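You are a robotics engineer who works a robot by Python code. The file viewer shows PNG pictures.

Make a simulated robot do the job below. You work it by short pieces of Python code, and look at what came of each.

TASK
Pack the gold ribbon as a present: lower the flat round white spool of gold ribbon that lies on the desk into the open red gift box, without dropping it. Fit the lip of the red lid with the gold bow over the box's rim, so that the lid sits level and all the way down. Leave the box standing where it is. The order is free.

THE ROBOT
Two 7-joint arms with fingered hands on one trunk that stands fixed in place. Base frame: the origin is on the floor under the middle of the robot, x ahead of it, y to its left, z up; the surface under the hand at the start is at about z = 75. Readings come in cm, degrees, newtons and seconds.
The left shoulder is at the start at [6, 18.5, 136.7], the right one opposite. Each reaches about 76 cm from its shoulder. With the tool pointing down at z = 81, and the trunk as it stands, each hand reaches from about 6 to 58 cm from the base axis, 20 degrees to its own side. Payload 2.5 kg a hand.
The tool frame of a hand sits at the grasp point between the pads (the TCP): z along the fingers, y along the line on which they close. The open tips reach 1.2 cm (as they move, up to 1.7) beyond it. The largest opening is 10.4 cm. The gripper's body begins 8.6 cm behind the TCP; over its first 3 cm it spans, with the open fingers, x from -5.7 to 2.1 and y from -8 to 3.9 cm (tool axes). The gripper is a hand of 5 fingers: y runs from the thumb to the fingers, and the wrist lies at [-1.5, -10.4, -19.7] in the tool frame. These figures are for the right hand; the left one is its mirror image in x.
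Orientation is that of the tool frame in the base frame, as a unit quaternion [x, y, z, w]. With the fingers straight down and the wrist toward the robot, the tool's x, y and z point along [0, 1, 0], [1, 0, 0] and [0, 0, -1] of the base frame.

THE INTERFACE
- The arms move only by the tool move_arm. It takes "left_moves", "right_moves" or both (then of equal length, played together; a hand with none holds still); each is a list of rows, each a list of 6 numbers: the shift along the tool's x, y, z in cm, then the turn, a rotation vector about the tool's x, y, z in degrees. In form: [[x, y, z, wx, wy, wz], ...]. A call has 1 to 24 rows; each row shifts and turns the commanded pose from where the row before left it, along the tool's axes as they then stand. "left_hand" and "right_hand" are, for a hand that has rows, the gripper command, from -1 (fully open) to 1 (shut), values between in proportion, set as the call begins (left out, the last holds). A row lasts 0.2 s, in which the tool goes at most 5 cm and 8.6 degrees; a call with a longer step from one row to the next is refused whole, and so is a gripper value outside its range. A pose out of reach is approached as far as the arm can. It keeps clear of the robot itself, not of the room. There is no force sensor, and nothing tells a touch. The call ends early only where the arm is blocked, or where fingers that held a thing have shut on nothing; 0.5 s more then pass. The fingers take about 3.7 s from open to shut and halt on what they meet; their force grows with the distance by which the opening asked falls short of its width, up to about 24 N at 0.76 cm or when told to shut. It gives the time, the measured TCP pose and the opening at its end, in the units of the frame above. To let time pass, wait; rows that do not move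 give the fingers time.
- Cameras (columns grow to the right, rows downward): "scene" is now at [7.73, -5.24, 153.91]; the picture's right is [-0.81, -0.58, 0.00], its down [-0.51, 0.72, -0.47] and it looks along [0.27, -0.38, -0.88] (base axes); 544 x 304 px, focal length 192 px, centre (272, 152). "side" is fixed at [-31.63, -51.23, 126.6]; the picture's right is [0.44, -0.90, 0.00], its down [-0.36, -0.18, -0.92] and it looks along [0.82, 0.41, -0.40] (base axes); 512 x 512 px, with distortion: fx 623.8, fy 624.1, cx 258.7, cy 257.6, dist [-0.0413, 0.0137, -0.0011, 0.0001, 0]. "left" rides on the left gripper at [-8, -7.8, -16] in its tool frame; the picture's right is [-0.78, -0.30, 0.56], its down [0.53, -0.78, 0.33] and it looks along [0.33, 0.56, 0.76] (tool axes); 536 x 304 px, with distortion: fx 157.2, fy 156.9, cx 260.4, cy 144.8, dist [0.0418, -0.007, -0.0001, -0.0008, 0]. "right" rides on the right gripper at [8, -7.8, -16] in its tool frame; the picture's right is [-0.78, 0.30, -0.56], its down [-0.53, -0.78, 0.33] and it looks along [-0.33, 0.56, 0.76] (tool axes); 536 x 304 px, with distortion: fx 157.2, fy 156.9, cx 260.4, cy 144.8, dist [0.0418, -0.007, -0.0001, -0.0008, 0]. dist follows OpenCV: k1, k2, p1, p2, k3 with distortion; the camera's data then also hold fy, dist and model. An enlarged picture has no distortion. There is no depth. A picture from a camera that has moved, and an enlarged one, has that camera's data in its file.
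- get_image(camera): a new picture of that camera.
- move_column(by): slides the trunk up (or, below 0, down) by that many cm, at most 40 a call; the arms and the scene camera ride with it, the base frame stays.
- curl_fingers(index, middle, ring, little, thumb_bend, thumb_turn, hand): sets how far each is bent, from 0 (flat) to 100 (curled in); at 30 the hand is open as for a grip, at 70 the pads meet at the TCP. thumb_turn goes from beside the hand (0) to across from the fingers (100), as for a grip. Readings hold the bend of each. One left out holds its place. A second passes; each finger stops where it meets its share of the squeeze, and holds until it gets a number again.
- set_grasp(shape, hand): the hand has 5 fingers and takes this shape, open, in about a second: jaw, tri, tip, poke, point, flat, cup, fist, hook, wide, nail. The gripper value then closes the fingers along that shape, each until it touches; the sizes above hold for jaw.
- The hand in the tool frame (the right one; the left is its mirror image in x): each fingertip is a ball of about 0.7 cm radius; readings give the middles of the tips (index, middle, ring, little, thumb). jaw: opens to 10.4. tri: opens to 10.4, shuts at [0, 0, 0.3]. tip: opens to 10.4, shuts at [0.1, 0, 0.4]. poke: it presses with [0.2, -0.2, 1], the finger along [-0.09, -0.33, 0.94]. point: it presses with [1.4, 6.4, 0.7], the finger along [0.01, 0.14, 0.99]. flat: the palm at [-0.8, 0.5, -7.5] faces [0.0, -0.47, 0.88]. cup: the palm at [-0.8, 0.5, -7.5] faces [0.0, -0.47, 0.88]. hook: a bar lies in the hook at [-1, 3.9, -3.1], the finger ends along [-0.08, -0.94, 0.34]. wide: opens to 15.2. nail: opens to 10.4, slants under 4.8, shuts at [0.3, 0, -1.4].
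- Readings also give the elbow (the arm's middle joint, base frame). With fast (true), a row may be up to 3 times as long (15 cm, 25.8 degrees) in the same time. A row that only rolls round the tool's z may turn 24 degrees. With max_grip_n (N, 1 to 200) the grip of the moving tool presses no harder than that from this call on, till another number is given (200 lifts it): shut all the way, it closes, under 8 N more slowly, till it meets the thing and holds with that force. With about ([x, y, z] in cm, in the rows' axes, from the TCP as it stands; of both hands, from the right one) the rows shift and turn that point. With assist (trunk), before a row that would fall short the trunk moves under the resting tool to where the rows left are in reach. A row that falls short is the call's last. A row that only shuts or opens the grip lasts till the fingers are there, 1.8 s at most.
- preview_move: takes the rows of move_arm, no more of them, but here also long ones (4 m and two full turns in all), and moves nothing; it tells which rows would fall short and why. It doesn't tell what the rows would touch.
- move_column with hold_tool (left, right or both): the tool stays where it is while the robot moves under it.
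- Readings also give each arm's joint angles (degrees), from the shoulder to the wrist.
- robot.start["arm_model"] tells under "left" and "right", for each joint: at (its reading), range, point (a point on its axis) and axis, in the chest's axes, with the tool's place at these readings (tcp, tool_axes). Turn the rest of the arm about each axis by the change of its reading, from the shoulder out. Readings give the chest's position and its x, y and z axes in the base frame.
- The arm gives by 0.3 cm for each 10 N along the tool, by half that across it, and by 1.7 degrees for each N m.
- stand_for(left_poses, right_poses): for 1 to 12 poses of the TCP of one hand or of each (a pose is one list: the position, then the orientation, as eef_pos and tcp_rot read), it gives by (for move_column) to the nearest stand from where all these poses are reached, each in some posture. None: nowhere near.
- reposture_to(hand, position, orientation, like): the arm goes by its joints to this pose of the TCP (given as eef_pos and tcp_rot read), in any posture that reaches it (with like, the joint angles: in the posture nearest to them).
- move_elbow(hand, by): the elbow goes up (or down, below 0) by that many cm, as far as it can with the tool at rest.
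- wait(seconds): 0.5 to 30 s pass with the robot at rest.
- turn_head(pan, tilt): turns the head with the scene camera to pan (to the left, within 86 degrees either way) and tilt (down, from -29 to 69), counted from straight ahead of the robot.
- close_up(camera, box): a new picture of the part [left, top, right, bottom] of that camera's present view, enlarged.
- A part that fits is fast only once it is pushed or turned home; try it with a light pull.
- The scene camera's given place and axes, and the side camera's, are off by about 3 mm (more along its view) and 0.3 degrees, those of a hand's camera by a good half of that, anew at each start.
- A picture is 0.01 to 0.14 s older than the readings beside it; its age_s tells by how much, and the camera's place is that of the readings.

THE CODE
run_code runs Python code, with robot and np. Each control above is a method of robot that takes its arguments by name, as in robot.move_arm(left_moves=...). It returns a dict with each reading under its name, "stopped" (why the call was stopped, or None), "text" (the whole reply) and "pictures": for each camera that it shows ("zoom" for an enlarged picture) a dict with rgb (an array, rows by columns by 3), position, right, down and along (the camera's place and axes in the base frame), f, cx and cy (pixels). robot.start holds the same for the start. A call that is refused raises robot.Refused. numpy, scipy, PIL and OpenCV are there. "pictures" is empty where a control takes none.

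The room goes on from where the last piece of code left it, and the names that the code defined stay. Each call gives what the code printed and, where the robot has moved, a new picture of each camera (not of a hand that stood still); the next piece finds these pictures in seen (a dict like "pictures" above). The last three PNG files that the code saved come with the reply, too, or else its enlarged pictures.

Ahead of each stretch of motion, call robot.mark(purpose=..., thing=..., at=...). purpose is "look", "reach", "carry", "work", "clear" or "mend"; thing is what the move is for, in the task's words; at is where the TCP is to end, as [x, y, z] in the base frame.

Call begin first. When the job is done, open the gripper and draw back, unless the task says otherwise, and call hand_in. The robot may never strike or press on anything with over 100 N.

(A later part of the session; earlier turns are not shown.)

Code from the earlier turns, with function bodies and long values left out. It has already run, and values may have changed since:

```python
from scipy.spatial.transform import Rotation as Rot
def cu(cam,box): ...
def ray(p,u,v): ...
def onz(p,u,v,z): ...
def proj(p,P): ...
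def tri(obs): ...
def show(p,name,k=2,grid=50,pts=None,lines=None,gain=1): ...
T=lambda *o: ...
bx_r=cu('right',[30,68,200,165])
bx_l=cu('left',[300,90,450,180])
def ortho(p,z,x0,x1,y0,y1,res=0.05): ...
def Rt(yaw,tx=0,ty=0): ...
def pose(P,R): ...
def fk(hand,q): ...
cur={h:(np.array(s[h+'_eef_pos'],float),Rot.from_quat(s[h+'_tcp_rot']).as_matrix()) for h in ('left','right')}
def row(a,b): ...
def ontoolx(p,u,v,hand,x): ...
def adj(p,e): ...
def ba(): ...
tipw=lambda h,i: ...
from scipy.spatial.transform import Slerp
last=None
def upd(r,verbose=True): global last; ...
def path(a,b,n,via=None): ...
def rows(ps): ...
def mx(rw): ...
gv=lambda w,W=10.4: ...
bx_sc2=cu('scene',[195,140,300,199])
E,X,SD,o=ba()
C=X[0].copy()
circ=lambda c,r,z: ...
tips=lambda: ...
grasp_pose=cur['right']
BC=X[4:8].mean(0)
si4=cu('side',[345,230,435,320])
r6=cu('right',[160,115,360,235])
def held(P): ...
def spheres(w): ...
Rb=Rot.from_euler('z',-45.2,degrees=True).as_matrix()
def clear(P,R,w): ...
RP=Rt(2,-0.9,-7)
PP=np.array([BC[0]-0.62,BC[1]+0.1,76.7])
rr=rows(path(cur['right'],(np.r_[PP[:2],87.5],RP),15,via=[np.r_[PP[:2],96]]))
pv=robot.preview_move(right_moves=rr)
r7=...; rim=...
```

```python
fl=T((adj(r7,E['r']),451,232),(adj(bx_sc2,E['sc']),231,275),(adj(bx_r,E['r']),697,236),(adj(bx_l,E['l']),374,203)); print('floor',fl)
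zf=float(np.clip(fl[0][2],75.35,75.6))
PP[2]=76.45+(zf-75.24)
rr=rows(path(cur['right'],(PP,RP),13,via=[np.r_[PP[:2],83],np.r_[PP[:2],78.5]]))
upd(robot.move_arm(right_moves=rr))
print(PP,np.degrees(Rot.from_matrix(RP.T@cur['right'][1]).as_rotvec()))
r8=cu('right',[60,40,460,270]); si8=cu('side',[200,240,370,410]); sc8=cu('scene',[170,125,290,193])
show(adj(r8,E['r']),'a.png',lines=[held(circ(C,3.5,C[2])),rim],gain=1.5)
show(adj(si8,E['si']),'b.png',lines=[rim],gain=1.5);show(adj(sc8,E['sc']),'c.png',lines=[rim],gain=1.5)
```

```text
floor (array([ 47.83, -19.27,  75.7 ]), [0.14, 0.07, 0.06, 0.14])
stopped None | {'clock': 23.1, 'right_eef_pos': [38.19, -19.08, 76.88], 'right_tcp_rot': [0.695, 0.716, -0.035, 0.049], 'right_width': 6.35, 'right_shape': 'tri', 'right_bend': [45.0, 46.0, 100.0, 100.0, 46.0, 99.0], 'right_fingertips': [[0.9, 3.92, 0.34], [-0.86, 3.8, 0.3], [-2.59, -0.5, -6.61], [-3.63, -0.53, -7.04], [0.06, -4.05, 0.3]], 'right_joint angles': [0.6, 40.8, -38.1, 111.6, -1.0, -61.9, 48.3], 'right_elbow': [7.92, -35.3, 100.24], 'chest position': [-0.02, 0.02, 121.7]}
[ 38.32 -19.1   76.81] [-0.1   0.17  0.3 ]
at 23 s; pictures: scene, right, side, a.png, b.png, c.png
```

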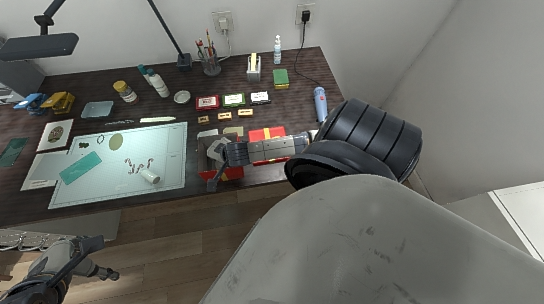

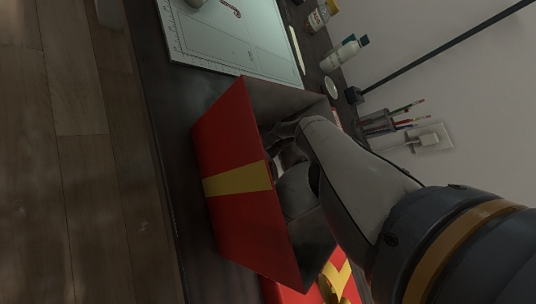

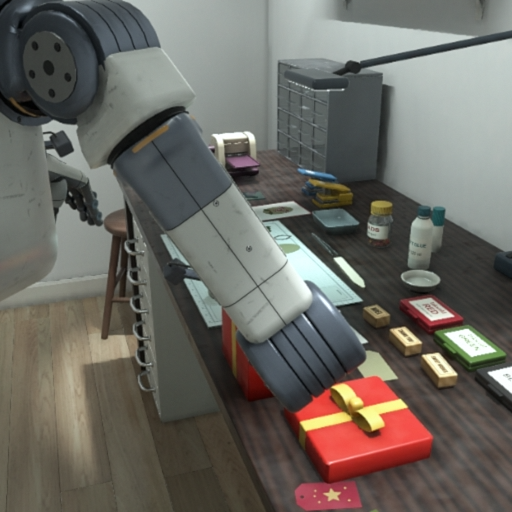

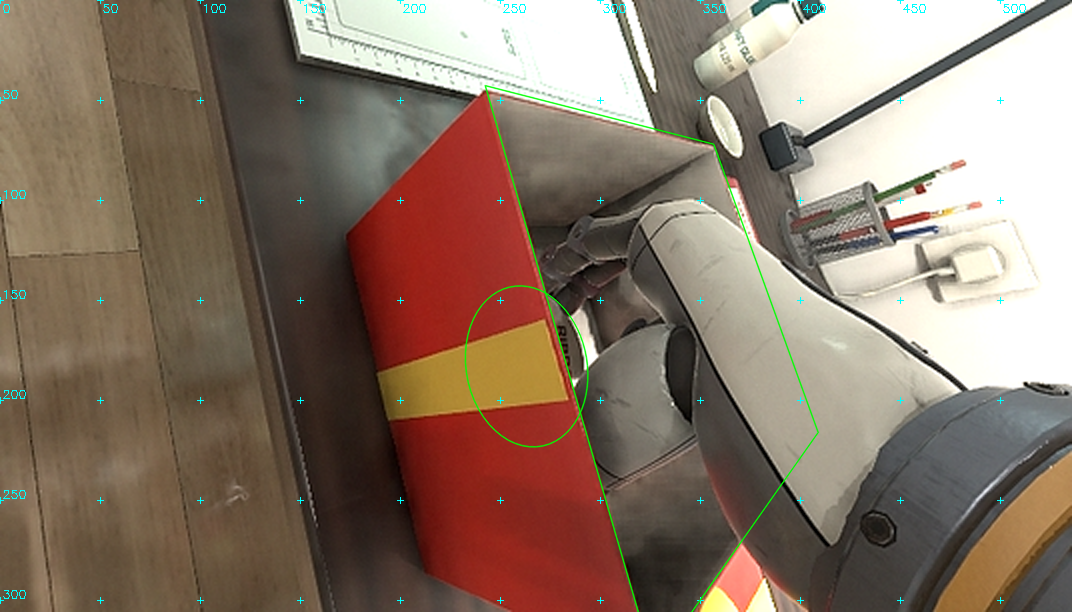

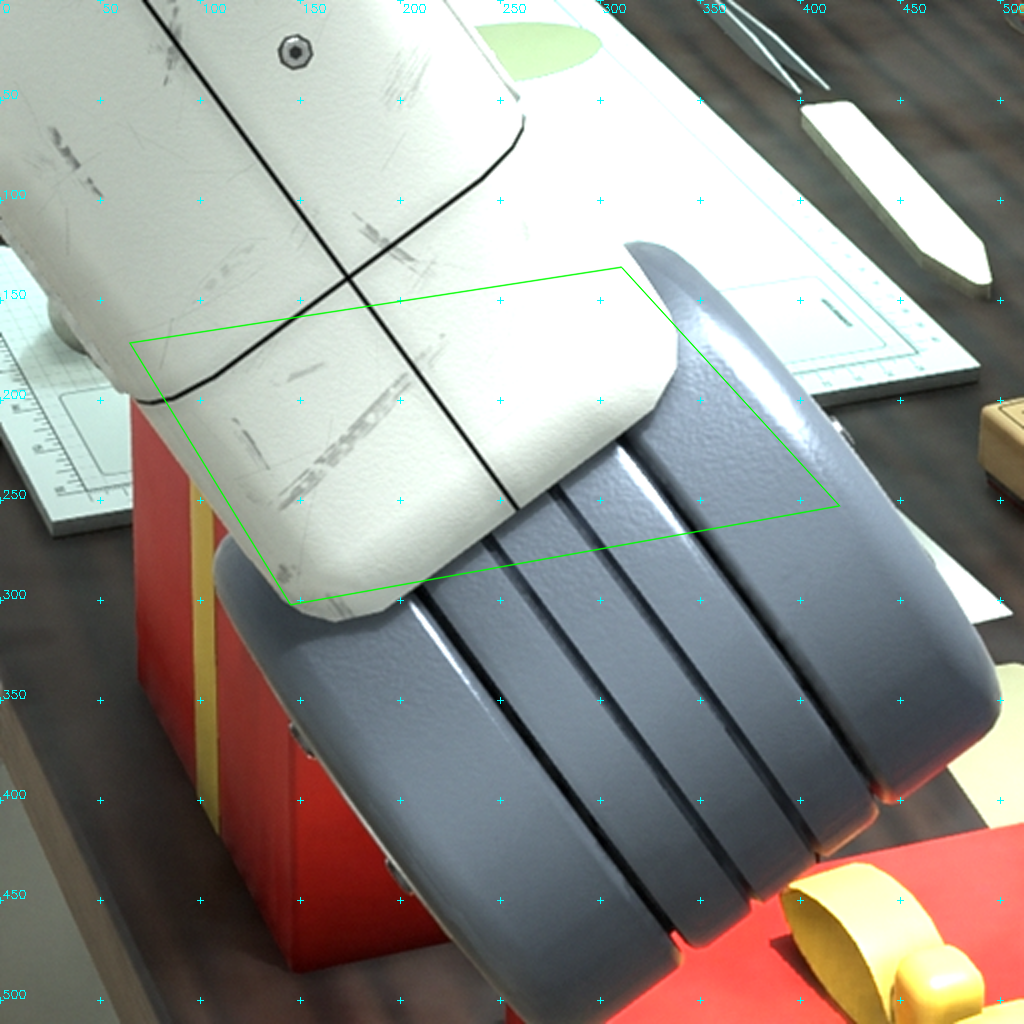

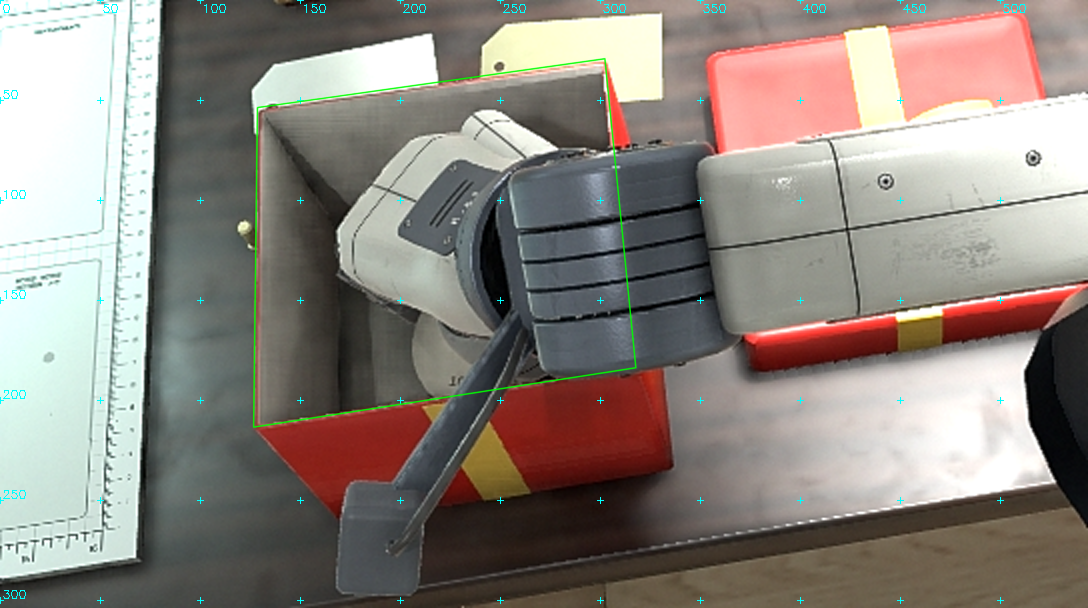

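```python
dn=lambda d: [float(x) for x in cur['right'][1].T@np.array(d,float)]+[0,0,0]
upd(robot.move_arm(right_moves=[dn([0.05,0,-0.22])]))
robot.mark(purpose='clear',thing='spool of gold ribbon',at=[38.3,-19.1,89.7])
upd(robot.move_arm(right_moves=[[0]*6],right_hand=gv(8.0)))
if last['right_width']>7.5:
    upd(robot.move_column(by=13))
    r9=cu('right',[110,90,410,270]); sc9=cu('scene',[180,130,300,198])
    show(adj(r9,E['r']),'a.png',lines=[rim],gain=1.5);show(adj(sc9,E['sc']),'c.png',lines=[rim],gain=1.3)
```

```text
stopped None | {'clock': 23.5, 'right_eef_pos': [38.3, -19.04, 76.78], 'right_tcp_rot': [0.695, 0.716, -0.035, 0.049], 'right_width': 6.38, 'right_shape': 'tri', 'right_bend': [45.0, 46.0, 100.0, 100.0, 45.0, 99.0], 'right_fingertips': [[0.9, 3.92, 0.34], [-0.86, 3.8, 0.3], [-2.59, -0.5, -6.61], [-3.63, -0.53, -7.04], [0.06, -4.05, 0.3]], 'right_joint angles': [0.6, 40.8, -38.1, 111.3, -1.0, -61.6, 48.3], 'right_elbow': [7.92, -35.3, 100.24], 'chest position': [-0.04, 0.03, 121.71]}
stopped None | {'clock': 24.8, 'right_eef_pos': [38.35, -19.07, 76.61], 'right_tcp_rot': [0.695, 0.716, -0.036, 0.05], 'right_width': 8.17, 'right_shape': 'tri', 'right_bend': [39.0, 39.0, 96.0, 97.0, 39.0, 98.0], 'right_fingertips': [[0.84, 4.69, 0.37], [-0.96, 4.72, 0.38], [-2.51, -0.68, -5.68], [-3.56, -0.77, -6.4], [-0.05, -4.75, 0.28]], 'right_joint angles': [0.6, 40.7, -38.1, 111.1, -1.1, -61.4, 48.3], 'right_elbow': [7.92, -35.3, 100.24], 'chest position': [-0.02, 0.02, 121.7]}
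stopped None | {'clock': 26.9, 'right_eef_pos': [38.29, -19.11, 89.57], 'right_tcp_rot': [0.695, 0.716, -0.036, 0.05], 'right_width': 8.17, 'right_shape': 'tri', 'right_bend': [39.0, 39.0, 95.0, 96.0, 39.0, 98.0], 'right_fingertips': [[0.84, 4.69, 0.37], [-0.96, 4.72, 0.38], [-2.5, -0.67, -5.45], [-3.76, -0.76, -6.22], [-0.05, -4.75, 0.28]], 'right_joint angles': [1.3, 41.4, -39.3, 111.1, -1.1, -61.5, 49.4], 'right_elbow': [8.0, -35.28, 113.53], 'chest position': [0.03, -0.01, 134.7]}
at 27 s; pictures: scene, right, left, side, a.png, c.png
```

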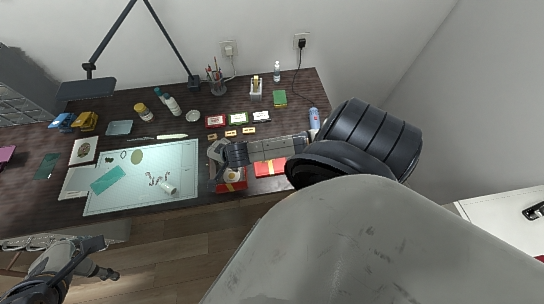

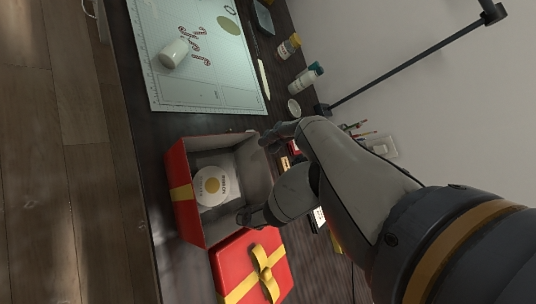

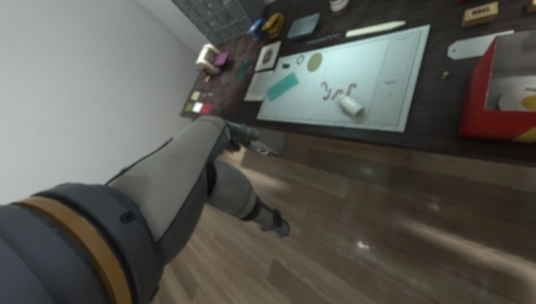

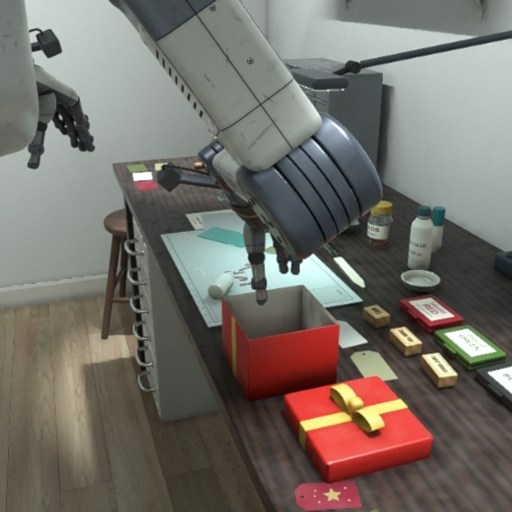

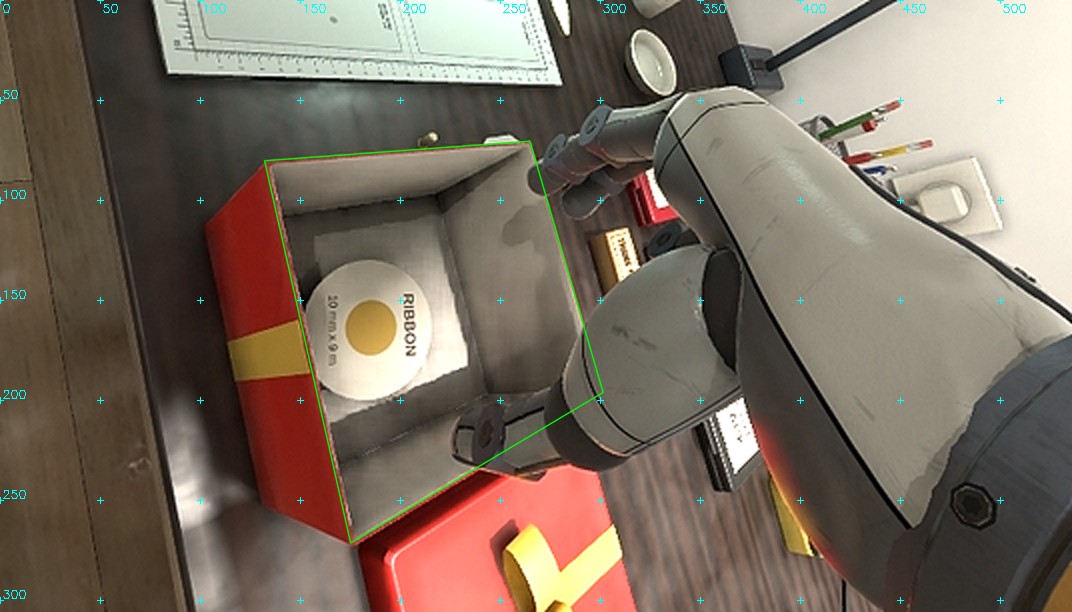

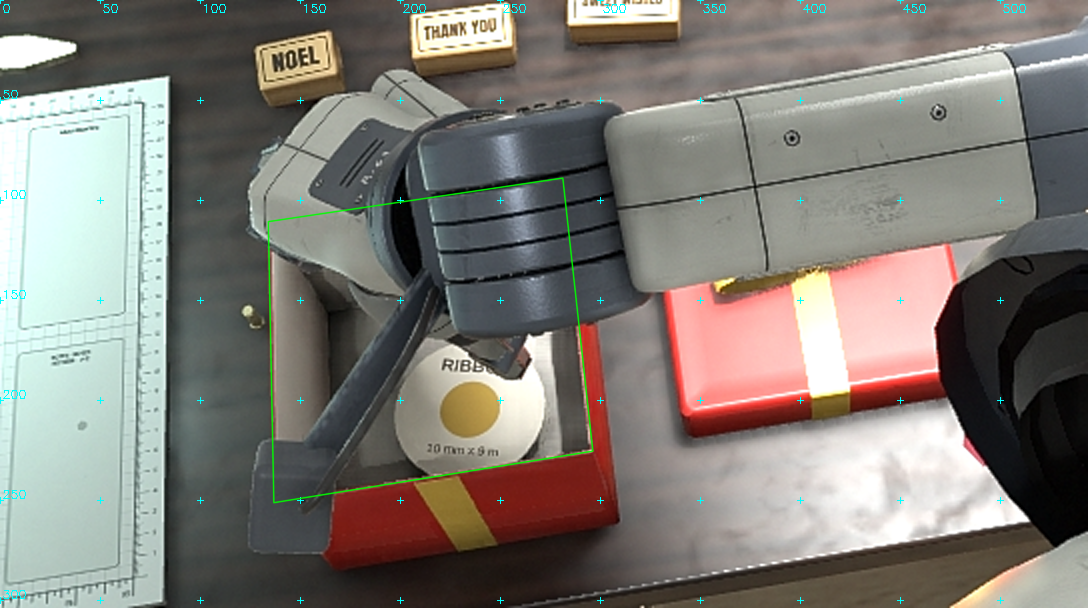

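```python
LC=X[9:13].mean(0); d_=X[11:13].mean(0)-X[9:11].mean(0); LY=np.degrees(np.arctan2(d_[1],d_[0])); print(LC,LY)
RL=Rt(LY); PL=np.r_[LC[:2],79.6]+RL@[0.12,0,0]
rr=rows(path(cur['right'],(PL+[0,0,3],RL),13,via=[np.r_[PL[:2],91]]))
pv=robot.preview_move(right_moves=rr+[[0,0,3,0,0,0],[0,0,-11,0,0,0],[17,-4,0,0,0,0],[0,0,4,0,0,0]]); print(pv['text'],mx(rr))
if 'every row is in reach' in pv['text']:
    robot.mark(purpose='reach',thing='red lid with the gold bow',at=[float(x) for x in PL])
    upd(robot.move_arm(right_moves=rr,right_hand=gv(4.0)))
    print(np.degrees(Rot.from_matrix(RL.T@cur['right'][1]).as_rotvec()))
    r10=cu('right',[140,100,360,260]); si10=cu('side',[290,330,420,460])
    K=np.array([np.r_[LC[:2],z] for z in (78.12,79.2,80.3)])
    show(adj(r10,E['r']),'a.png',pts=np.r_[tips(),K,X[9:13]],gain=1.3);show(adj(si10,E['si']),'b.png',pts=np.r_[tips(),K,X[9:13]],gain=1.3)
```

```text
[ 29.67 -33.97  78.12] -45.26176206822533
every row is in reach
right fingertips at the last pose, as now bent (base frame): [[43.0, -21.7, 86.3], [41.7, -23.0, 86.3], [36.8, -20.3, 92.2], [35.8, -21.1, 92.9], [35.6, -15.7, 86.4]] (np.float64(2.311766750365944), np.float64(4.830853774500632))
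stopped None | {'clock': 30.0, 'right_eef_pos': [29.76, -33.73, 82.64], 'right_tcp_rot': [0.924, 0.383, 0.0, -0.003], 'right_width': 4.01, 'right_shape': 'tri', 'right_bend': [55.0, 55.0, 95.0, 96.0, 54.0, 100.0], 'right_fingertips': [[0.88, 2.68, 0.42], [-0.95, 2.73, 0.41], [-2.5, -0.67, -5.45], [-3.63, -0.8, -6.04], [0.07, -2.71, 0.29]], 'right_joint angles': [-22.6, 40.0, -17.5, 100.6, -11.3, -57.4, 87.3], 'right_elbow': [-0.4, -35.16, 114.5], 'chest position': [0.05, 0.05, 134.68]}
[ 0.32  0.13 -0.29]
at 30 s; pictures: scene, right, side, a.png, b.png
```

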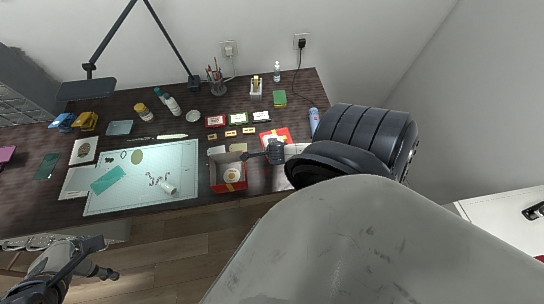

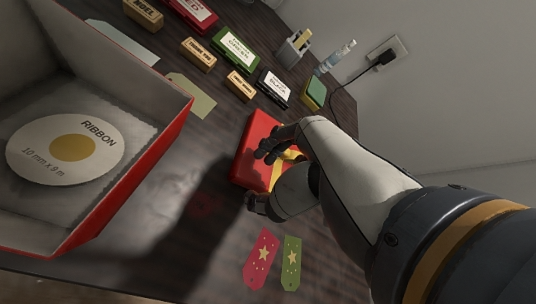

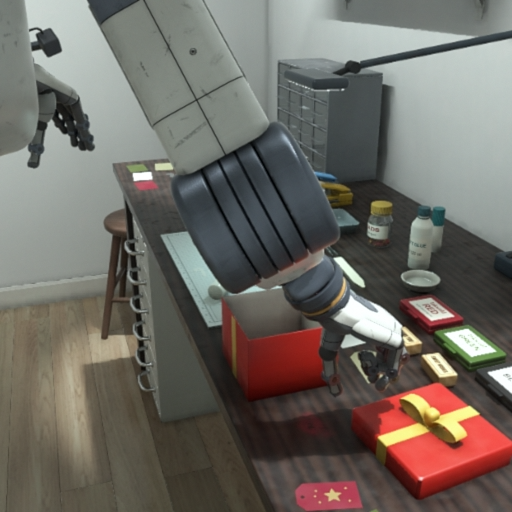

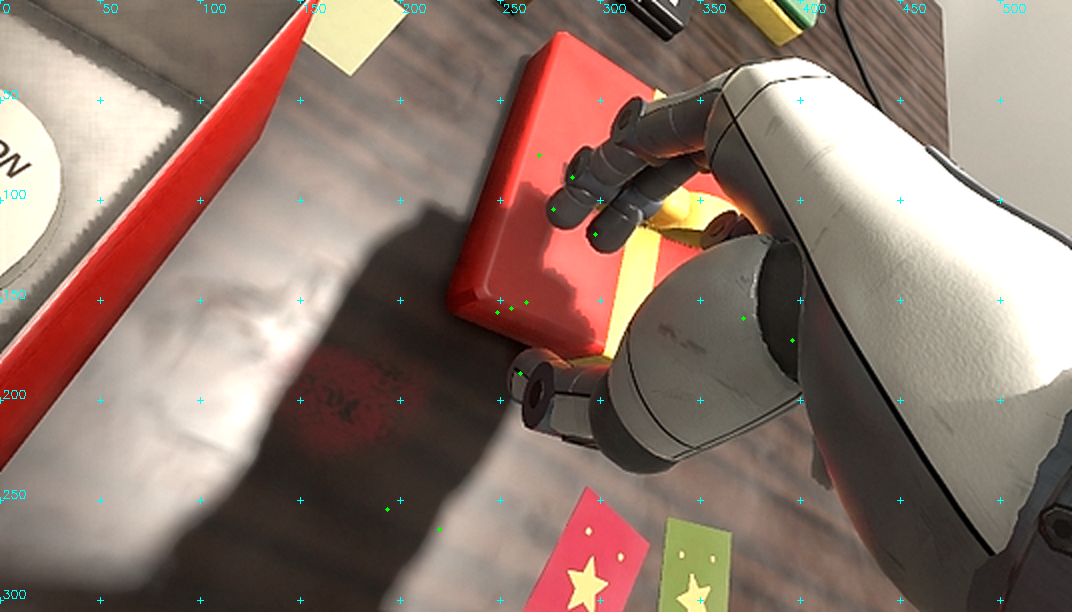

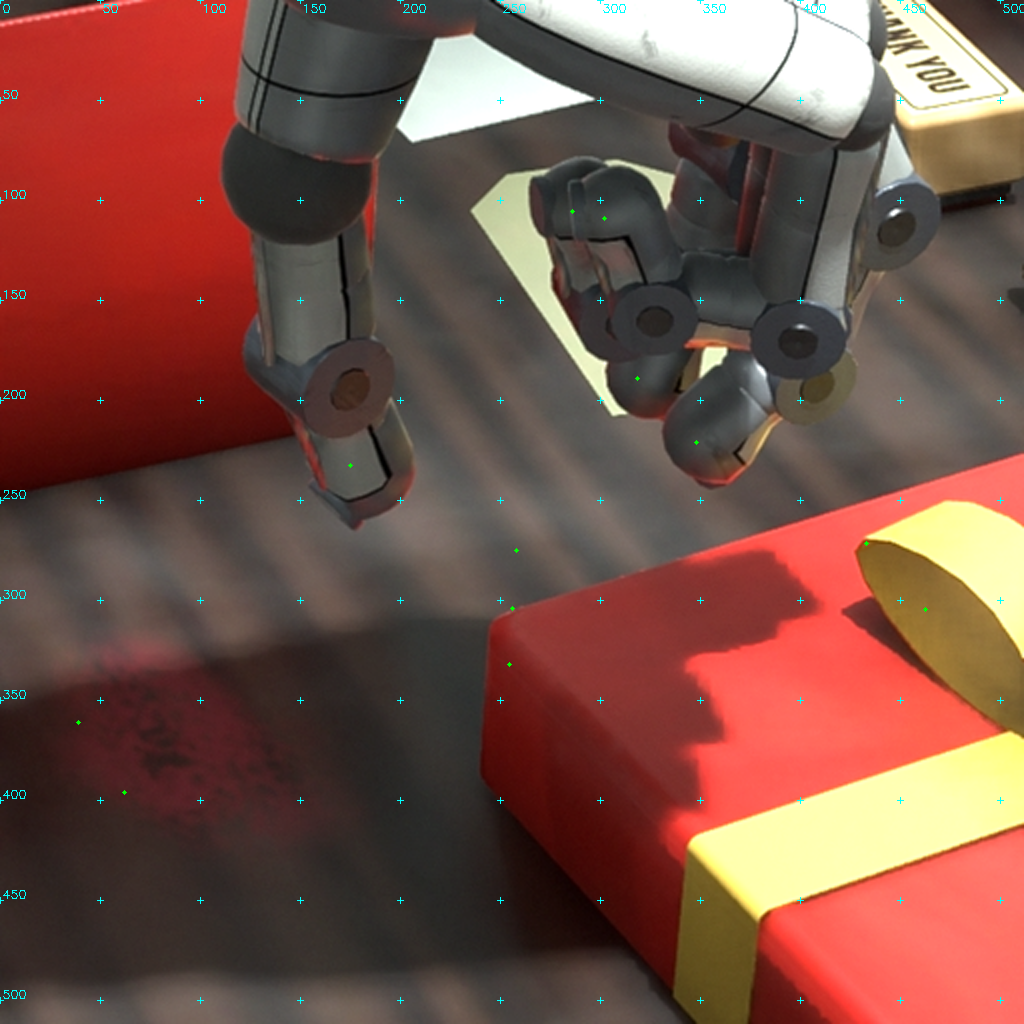

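```python
si11=cu('side',[345,345,512,512]); r11=cu('right',[205,95,365,205]); sc11=cu('scene',[240,112,330,163])
show(si11,'a.png');show(r11,'b.png');show(sc11,'c.png')
```

```text
at 30 s; pictures: a.png, b.png, c.png
```

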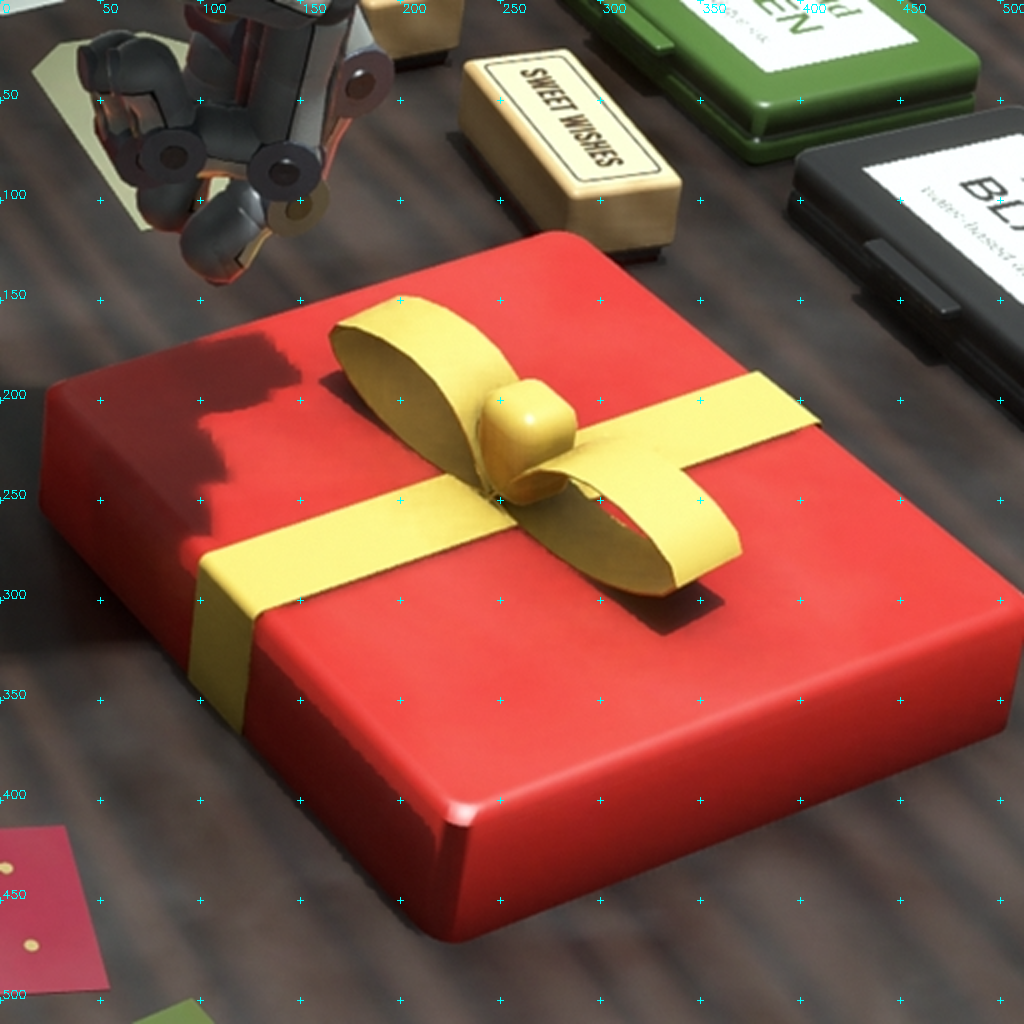

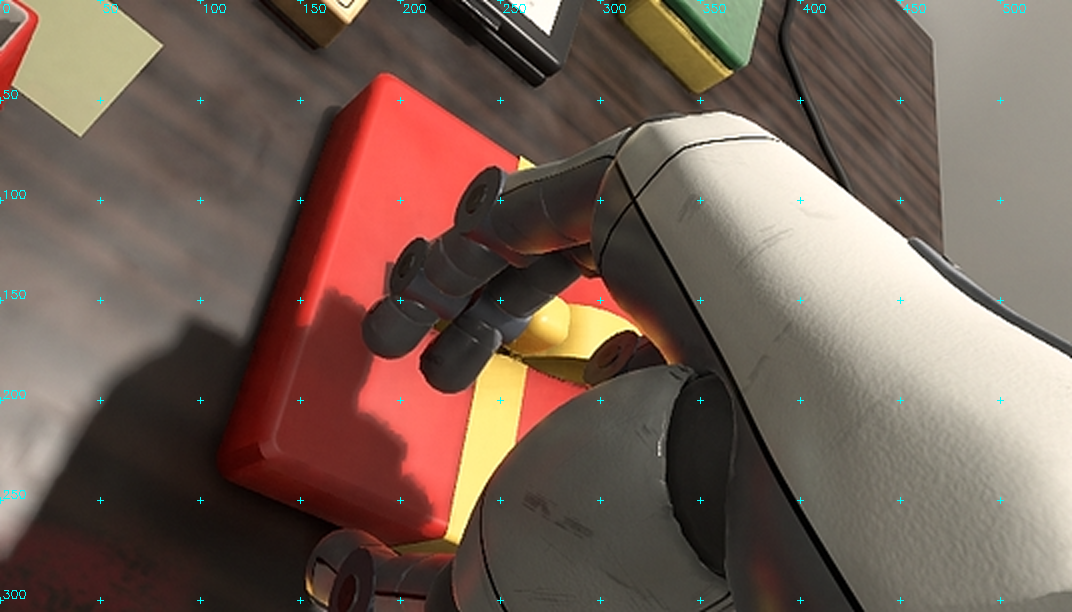

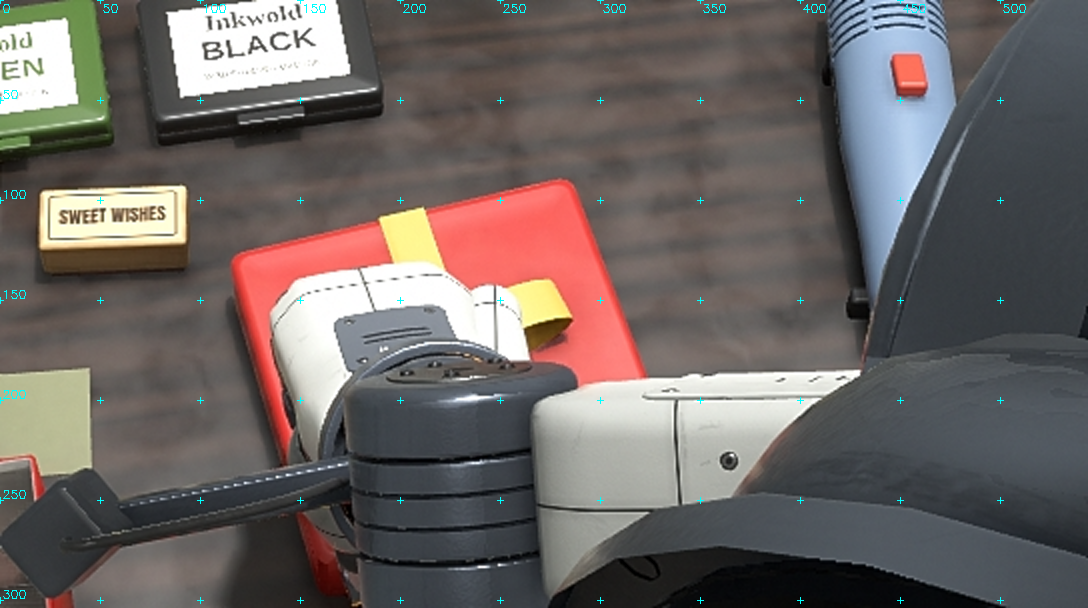

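```python
a=adj(si11,E['si'])
q=np.array([onz(a,u/2,v/2,78.12) for u,v in ((201,556),(256,615),(759,371),(821,423))]); print(q)
print(onz(adj(sc11,E['sc']),379/2,216/2,78.12),onz(adj(sc11,E['sc']),424/2,207/2,78.12),onz(adj(r11,E['r']),521/2,155/2,78.12),onz(adj(r11,E['r']),445/2,539/2,78.12))
LC2=q.mean(0); d_=q[2:].mean(0)-q[:2].mean(0); LY2=np.degrees(np.arctan2(d_[1],d_[0])); print(LC2,LY2,np.linalg.norm(d_))
def sq(c,yaw,h,z):
    R=Rot.from_euler('z',yaw,degrees=True).as_matrix()
    return np.array([[-h,h,0],[h,h,0],[h,-h,0],[-h,-h,0],[-h,h,0]])@R.T+[c[0],c[1],z]
show(a,'a.png',lines=[sq(LC2,LY2,6.85,75.24),sq(LC2,LY2,6.85,78.06),sq(LC2,LY2,0.88,80.3),sq(LC2,LY2,0.88,78.12)])
r12=cu('right',[0,0,260,270]); show(adj(r12,E['r']),'b.png',lines=[np.linspace(rim[i],rim[i+1],10) for i in (1,2,3)])
sc12=cu('scene',[190,138,290,200]); show(adj(sc12,E['sc']),'c.png',lines=[rim])
```

```text
[[ 26.88 -37.75  78.12]
 [ 25.68 -39.17  78.12]
 [ 37.63 -46.6   78.12]
 [ 36.41 -48.02  78.12]]
[ 37.62 -46.63  78.12] [ 36.42 -47.99  78.12] [ 37.45 -46.91  78.12] [ 26.57 -37.88  78.12]
[ 31.65 -42.89  78.12] -39.486656009493025 13.91555852432153
at 30 s; pictures: a.png, b.png, c.png
```

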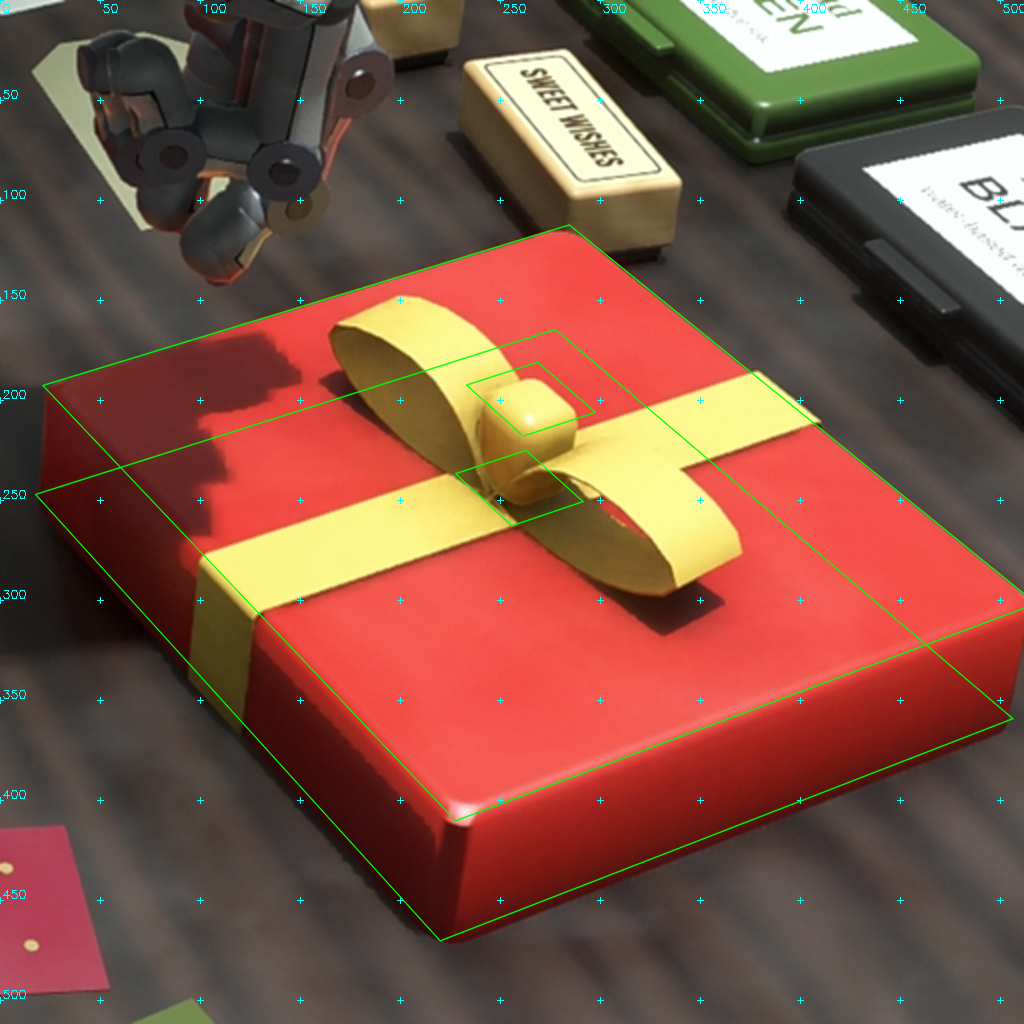

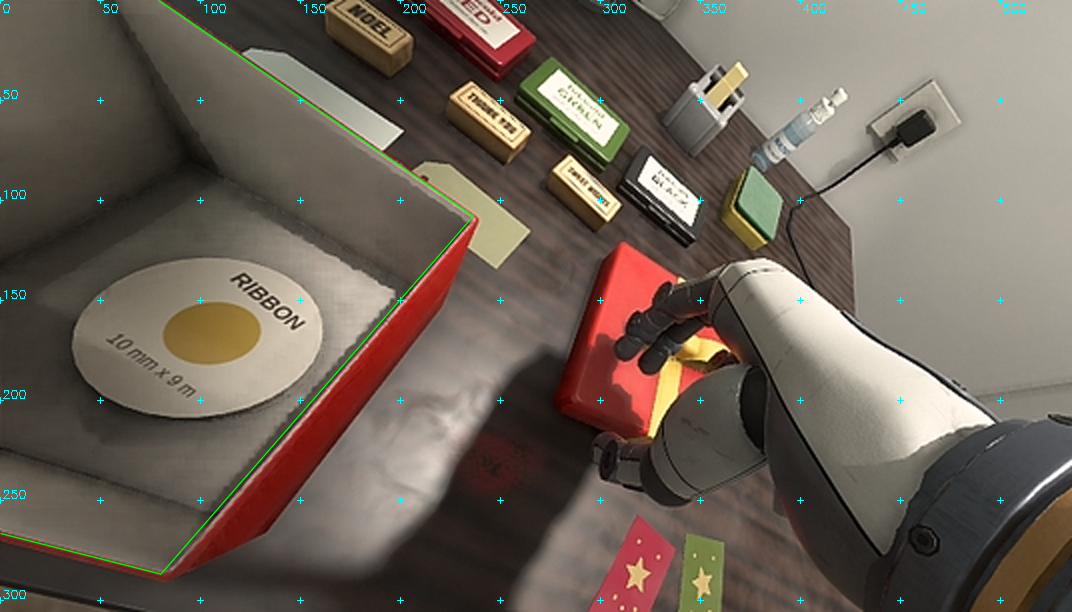

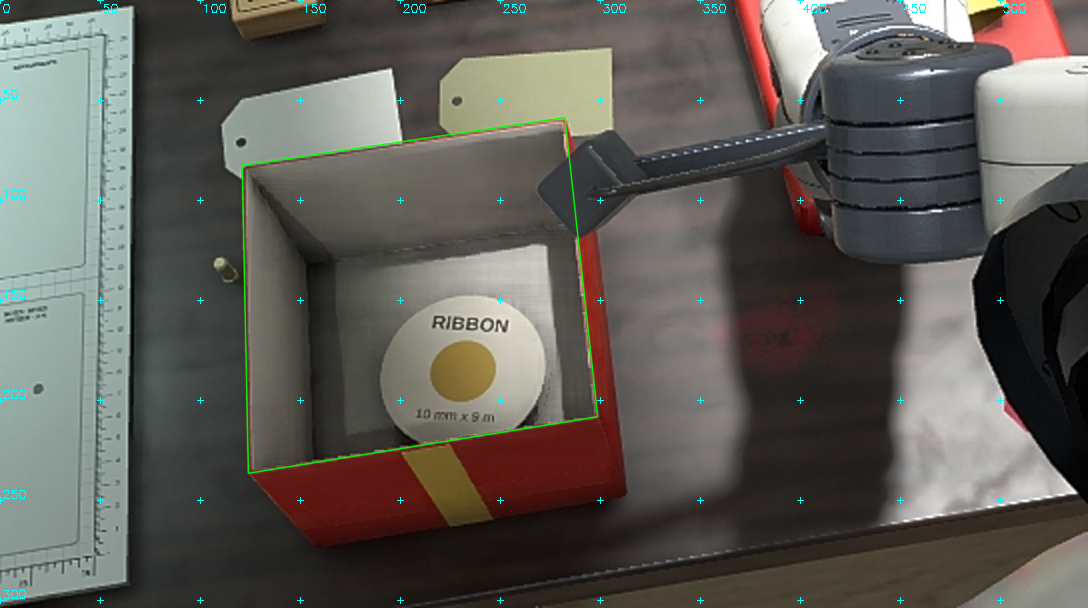

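```python
def blend(a,b,t): return ((1-t)*a[0]+t*b[0],Slerp([0,1],Rot.from_matrix([a[1],b[1]]))(t).as_matrix())
est=blend((PL+[0,0,3],RL),cur['right'],0.25)
RL=Rt(LY2); PL=np.r_[LC2[:2],79.6]+RL@[0.08,0,0]
robot.mark(purpose='reach',thing='red lid with the gold bow',at=[float(x) for x in PL])
tgt=(PL+[0,0,2.3],RL)
rr=rows(path(est,tgt,7,via=[np.r_[PL[:2],83.6]]))
upd(robot.move_arm(right_moves=rr))
print(tgt[0],np.degrees(Rot.from_matrix(RL.T@cur['right'][1]).as_rotvec()))
r10=cu('right',[180,120,340,230]); si10=cu('side',[370,340,490,460])
K=np.array([np.r_[LC2[:2],z] for z in (78.12,79.2,80.1)])
show(adj(r10,E['r']),'a.png',pts=np.r_[tips(),K,q],gain=1.3);show(adj(si10,E['si']),'b.png',pts=np.r_[tips(),K,q],gain=1.3)
```

```text
stopped None | {'clock': 31.9, 'right_eef_pos': [31.73, -42.78, 82.06], 'right_tcp_rot': [0.903, 0.429, -0.001, 0.001], 'right_width': 4.01, 'right_shape': 'tri', 'right_bend': [55.0, 55.0, 95.0, 96.0, 54.0, 100.0], 'right_fingertips': [[0.88, 2.68, 0.42], [-0.95, 2.73, 0.41], [-2.5, -0.67, -5.45], [-3.63, -0.8, -6.04], [0.07, -2.71, 0.29]], 'right_joint angles': [-19.0, 50.5, -16.6, 85.6, 1.4, -38.3, 80.3], 'right_elbow': [2.36, -39.0, 117.24], 'chest position': [0.05, 0.05, 134.71]}
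[ 31.7  -42.82  81.9 ] [-0.05 -0.15 -0.31]
at 32 s; pictures: scene, right, side, a.png, b.png
```

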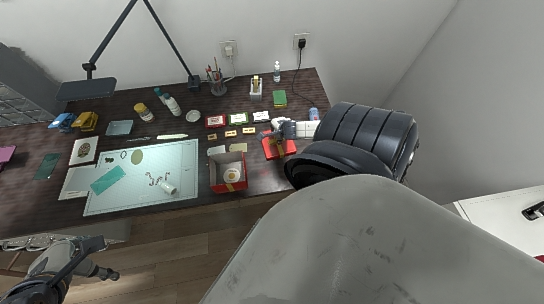

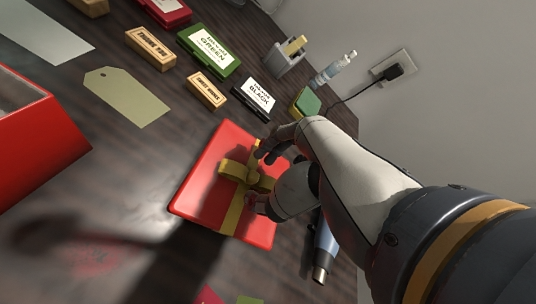

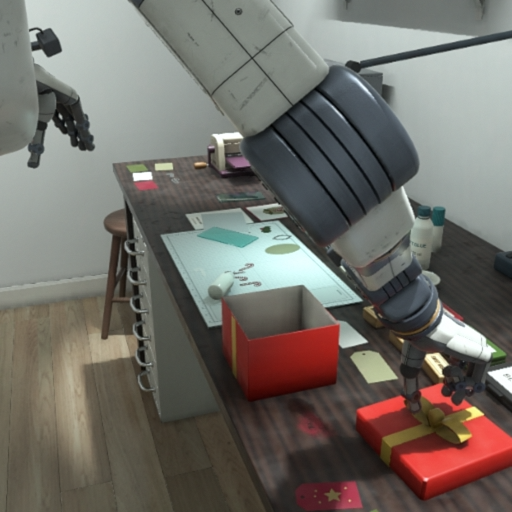

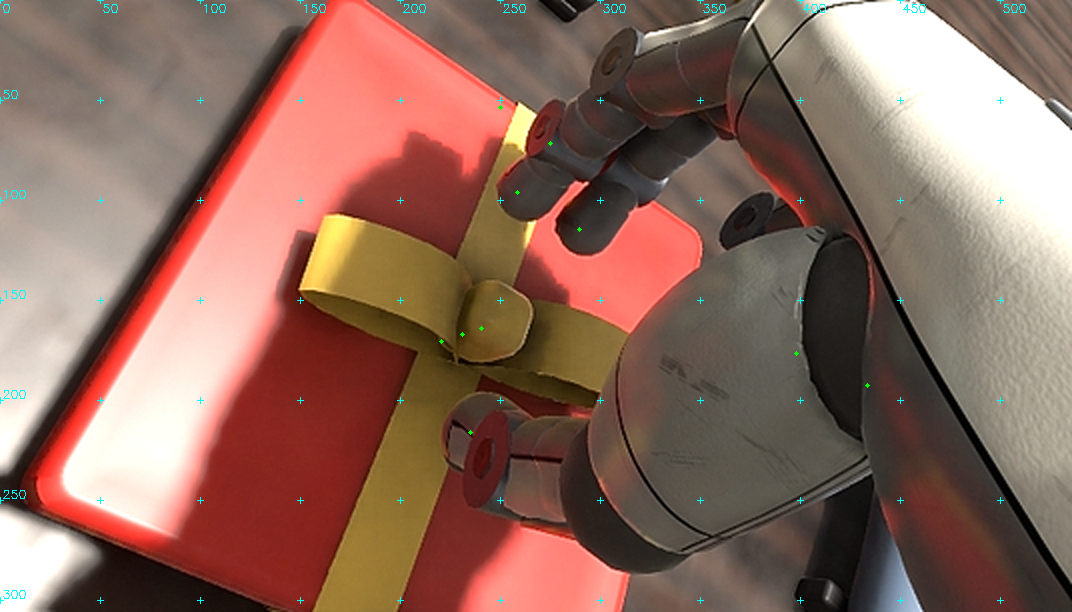

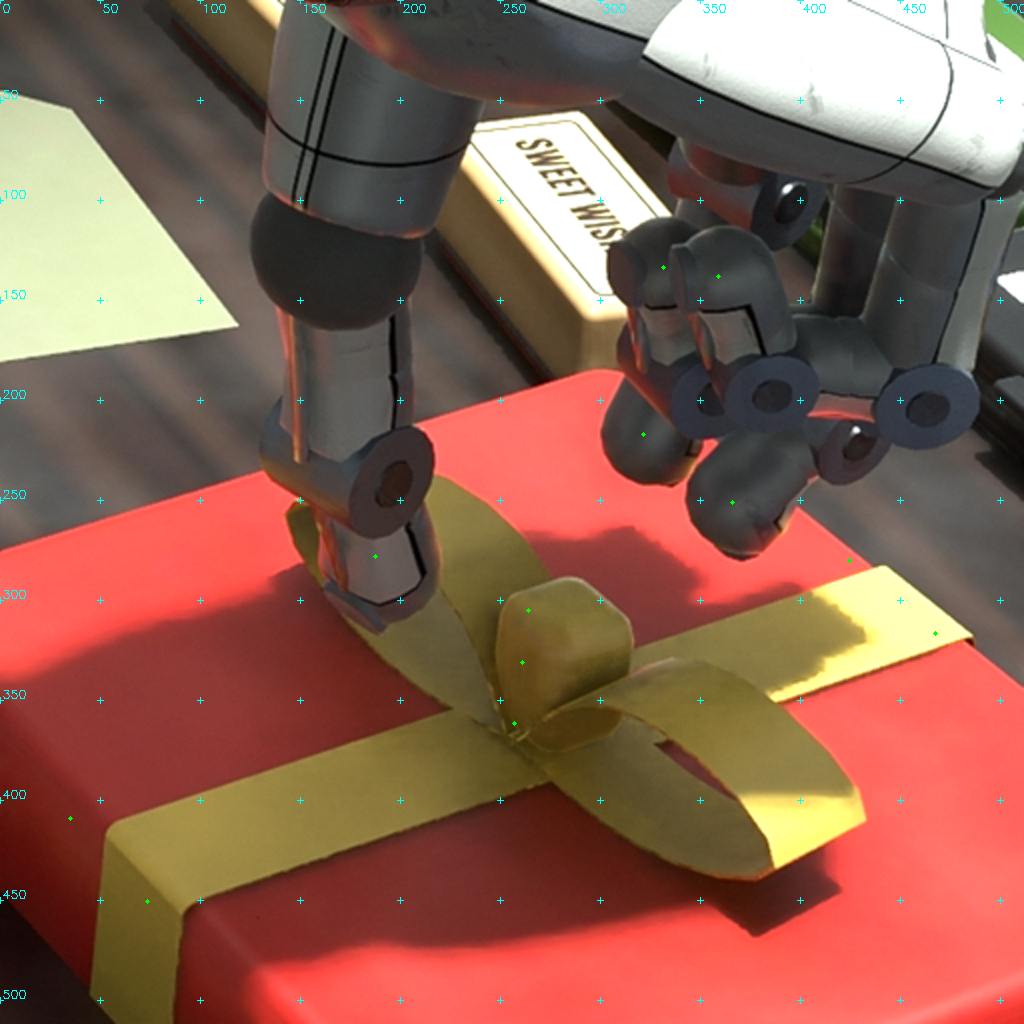

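```python
import time
a=adj(si10,E['si'])
q=np.array([onz(a,u/2,v/2,78.12) for u,v in ((108,829),(184,912),(886,565),(974,638))]); print(q)
LC3=q.mean(0); d_=q[2:].mean(0)-q[:2].mean(0); LY3=np.degrees(np.arctan2(d_[1],d_[0])); print(LC3,LY3,np.linalg.norm(d_))
time.sleep(1.5)
z=robot.close_up(camera='side',box=[370,340,490,460]); print(z['text'][:200]); si13=z['pictures']['zoom']
print(np.abs(si13['rgb'].astype(float)-si10['rgb']).mean())
show(adj(si13,E['si']),'a.png',pts=q,gain=1.3)
```

```text
[[ 26.9  -38.29  78.12]
 [ 25.69 -39.7   78.12]
 [ 37.76 -47.12  78.12]
 [ 36.53 -48.55  78.12]]
[ 31.72 -43.42  78.12] -39.16993775109393 14.002982454255026
4.19 times; it has an f, cx and cy of its own
0.805792490641276
at 32 s; pictures: a.png
```

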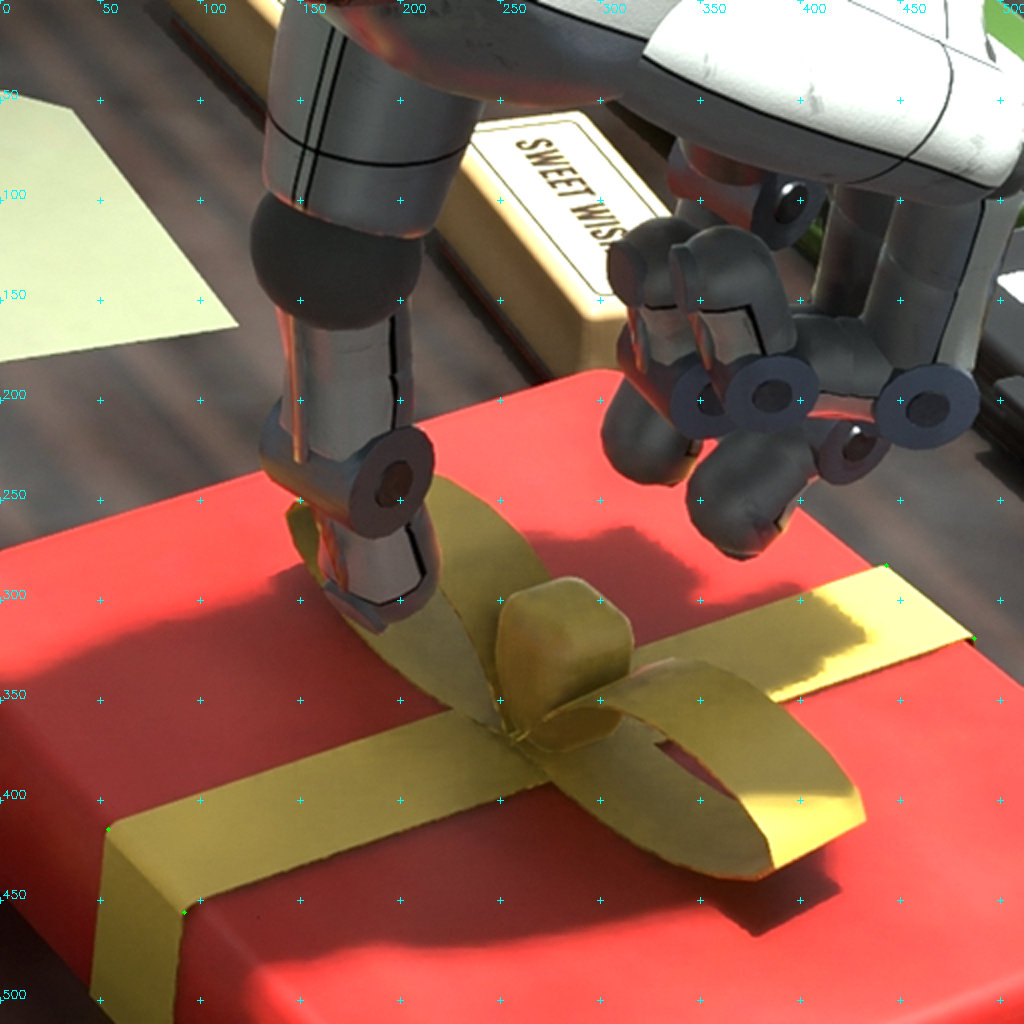

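```python
ar=adj(r10,E['r'])
RL=Rt(LY3)
for u,v in ((518,101),(313,611),(398,611),(417,350),(478,372)):
    print(RL.T@(onz(ar,u/2,v/2,78.12)-LC3))
kn=T((ar,492,321),(a,563,662)); print('knot',kn,RL.T@(kn[0]-LC3))
for i,(p1,p2) in enumerate((((526,192),(652,435)),((584,226),(739,503)))):
    t=T((ar,*p1),(a,*p2)); print('tip',t,RL.T@(t[0]-tips()[i]))
est=blend(tgt,cur['right'],0.4)
PL=np.r_[LC3[:2],79.55]+RL@[0.1,-0.03,0]
tgt=(PL,RL)
rr=rows(path(est,tgt,5,via=[PL+[0,0,1.6]]))
upd(robot.move_arm(right_moves=rr))
print(tgt[0],np.degrees(Rot.from_matrix(RL.T@cur['right'][1]).as_rotvec()))
r14=cu('right',[210,135,320,215]); si14=cu('side',[385,365,485,465])
K=np.array([np.r_[LC3[:2],z] for z in (78.12,79.2,80.1)])
show(adj(r14,E['r']),'a.png',pts=np.r_[tips(),K,q],gain=1.3);show(adj(si14,E['si']),'b.png',pts=np.r_[tips(),K,q],gain=1.3)
```

```text
[0.83 7.14 0.  ]
[ 0.84 -6.76  0.  ]
[-1.   -6.17  0.  ]
[ 0.86 -0.87  0.  ]
[-0.89 -0.62  0.  ]
knot (array([ 31.71, -43.53,  79.44]), [0.11, 0.11]) [-0.1   0.07 -1.32]
tip (array([ 34.3 , -43.95,  81.73]), [0.02, 0.02]) [-0.16  0.05 -0.09]
tip (array([ 33.27, -45.36,  81.69]), [0.03, 0.03]) [-0.07  0.1  -0.04]
stopped None | {'clock': 33.1, 'right_eef_pos': [31.86, -43.35, 79.55], 'right_tcp_rot': [0.903, 0.429, -0.001, 0.0], 'right_width': 4.01, 'right_shape': 'tri', 'right_bend': [55.0, 55.0, 95.0, 96.0, 54.0, 100.0], 'right_fingertips': [[0.88, 2.68, 0.42], [-0.95, 2.73, 0.41], [-2.5, -0.67, -5.45], [-3.63, -0.8, -6.04], [0.07, -2.71, 0.29]], 'right_joint angles': [-15.4, 46.7, -18.2, 77.6, -0.6, -33.7, 79.1], 'right_elbow': [2.79, -37.56, 115.86], 'chest position': [0.05, 0.05, 134.71]}
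[ 31.76 -43.32  79.55] [ 0.05 -0.1   0.01]
at 33 s; pictures: scene, right, side, a.png, b.png
```

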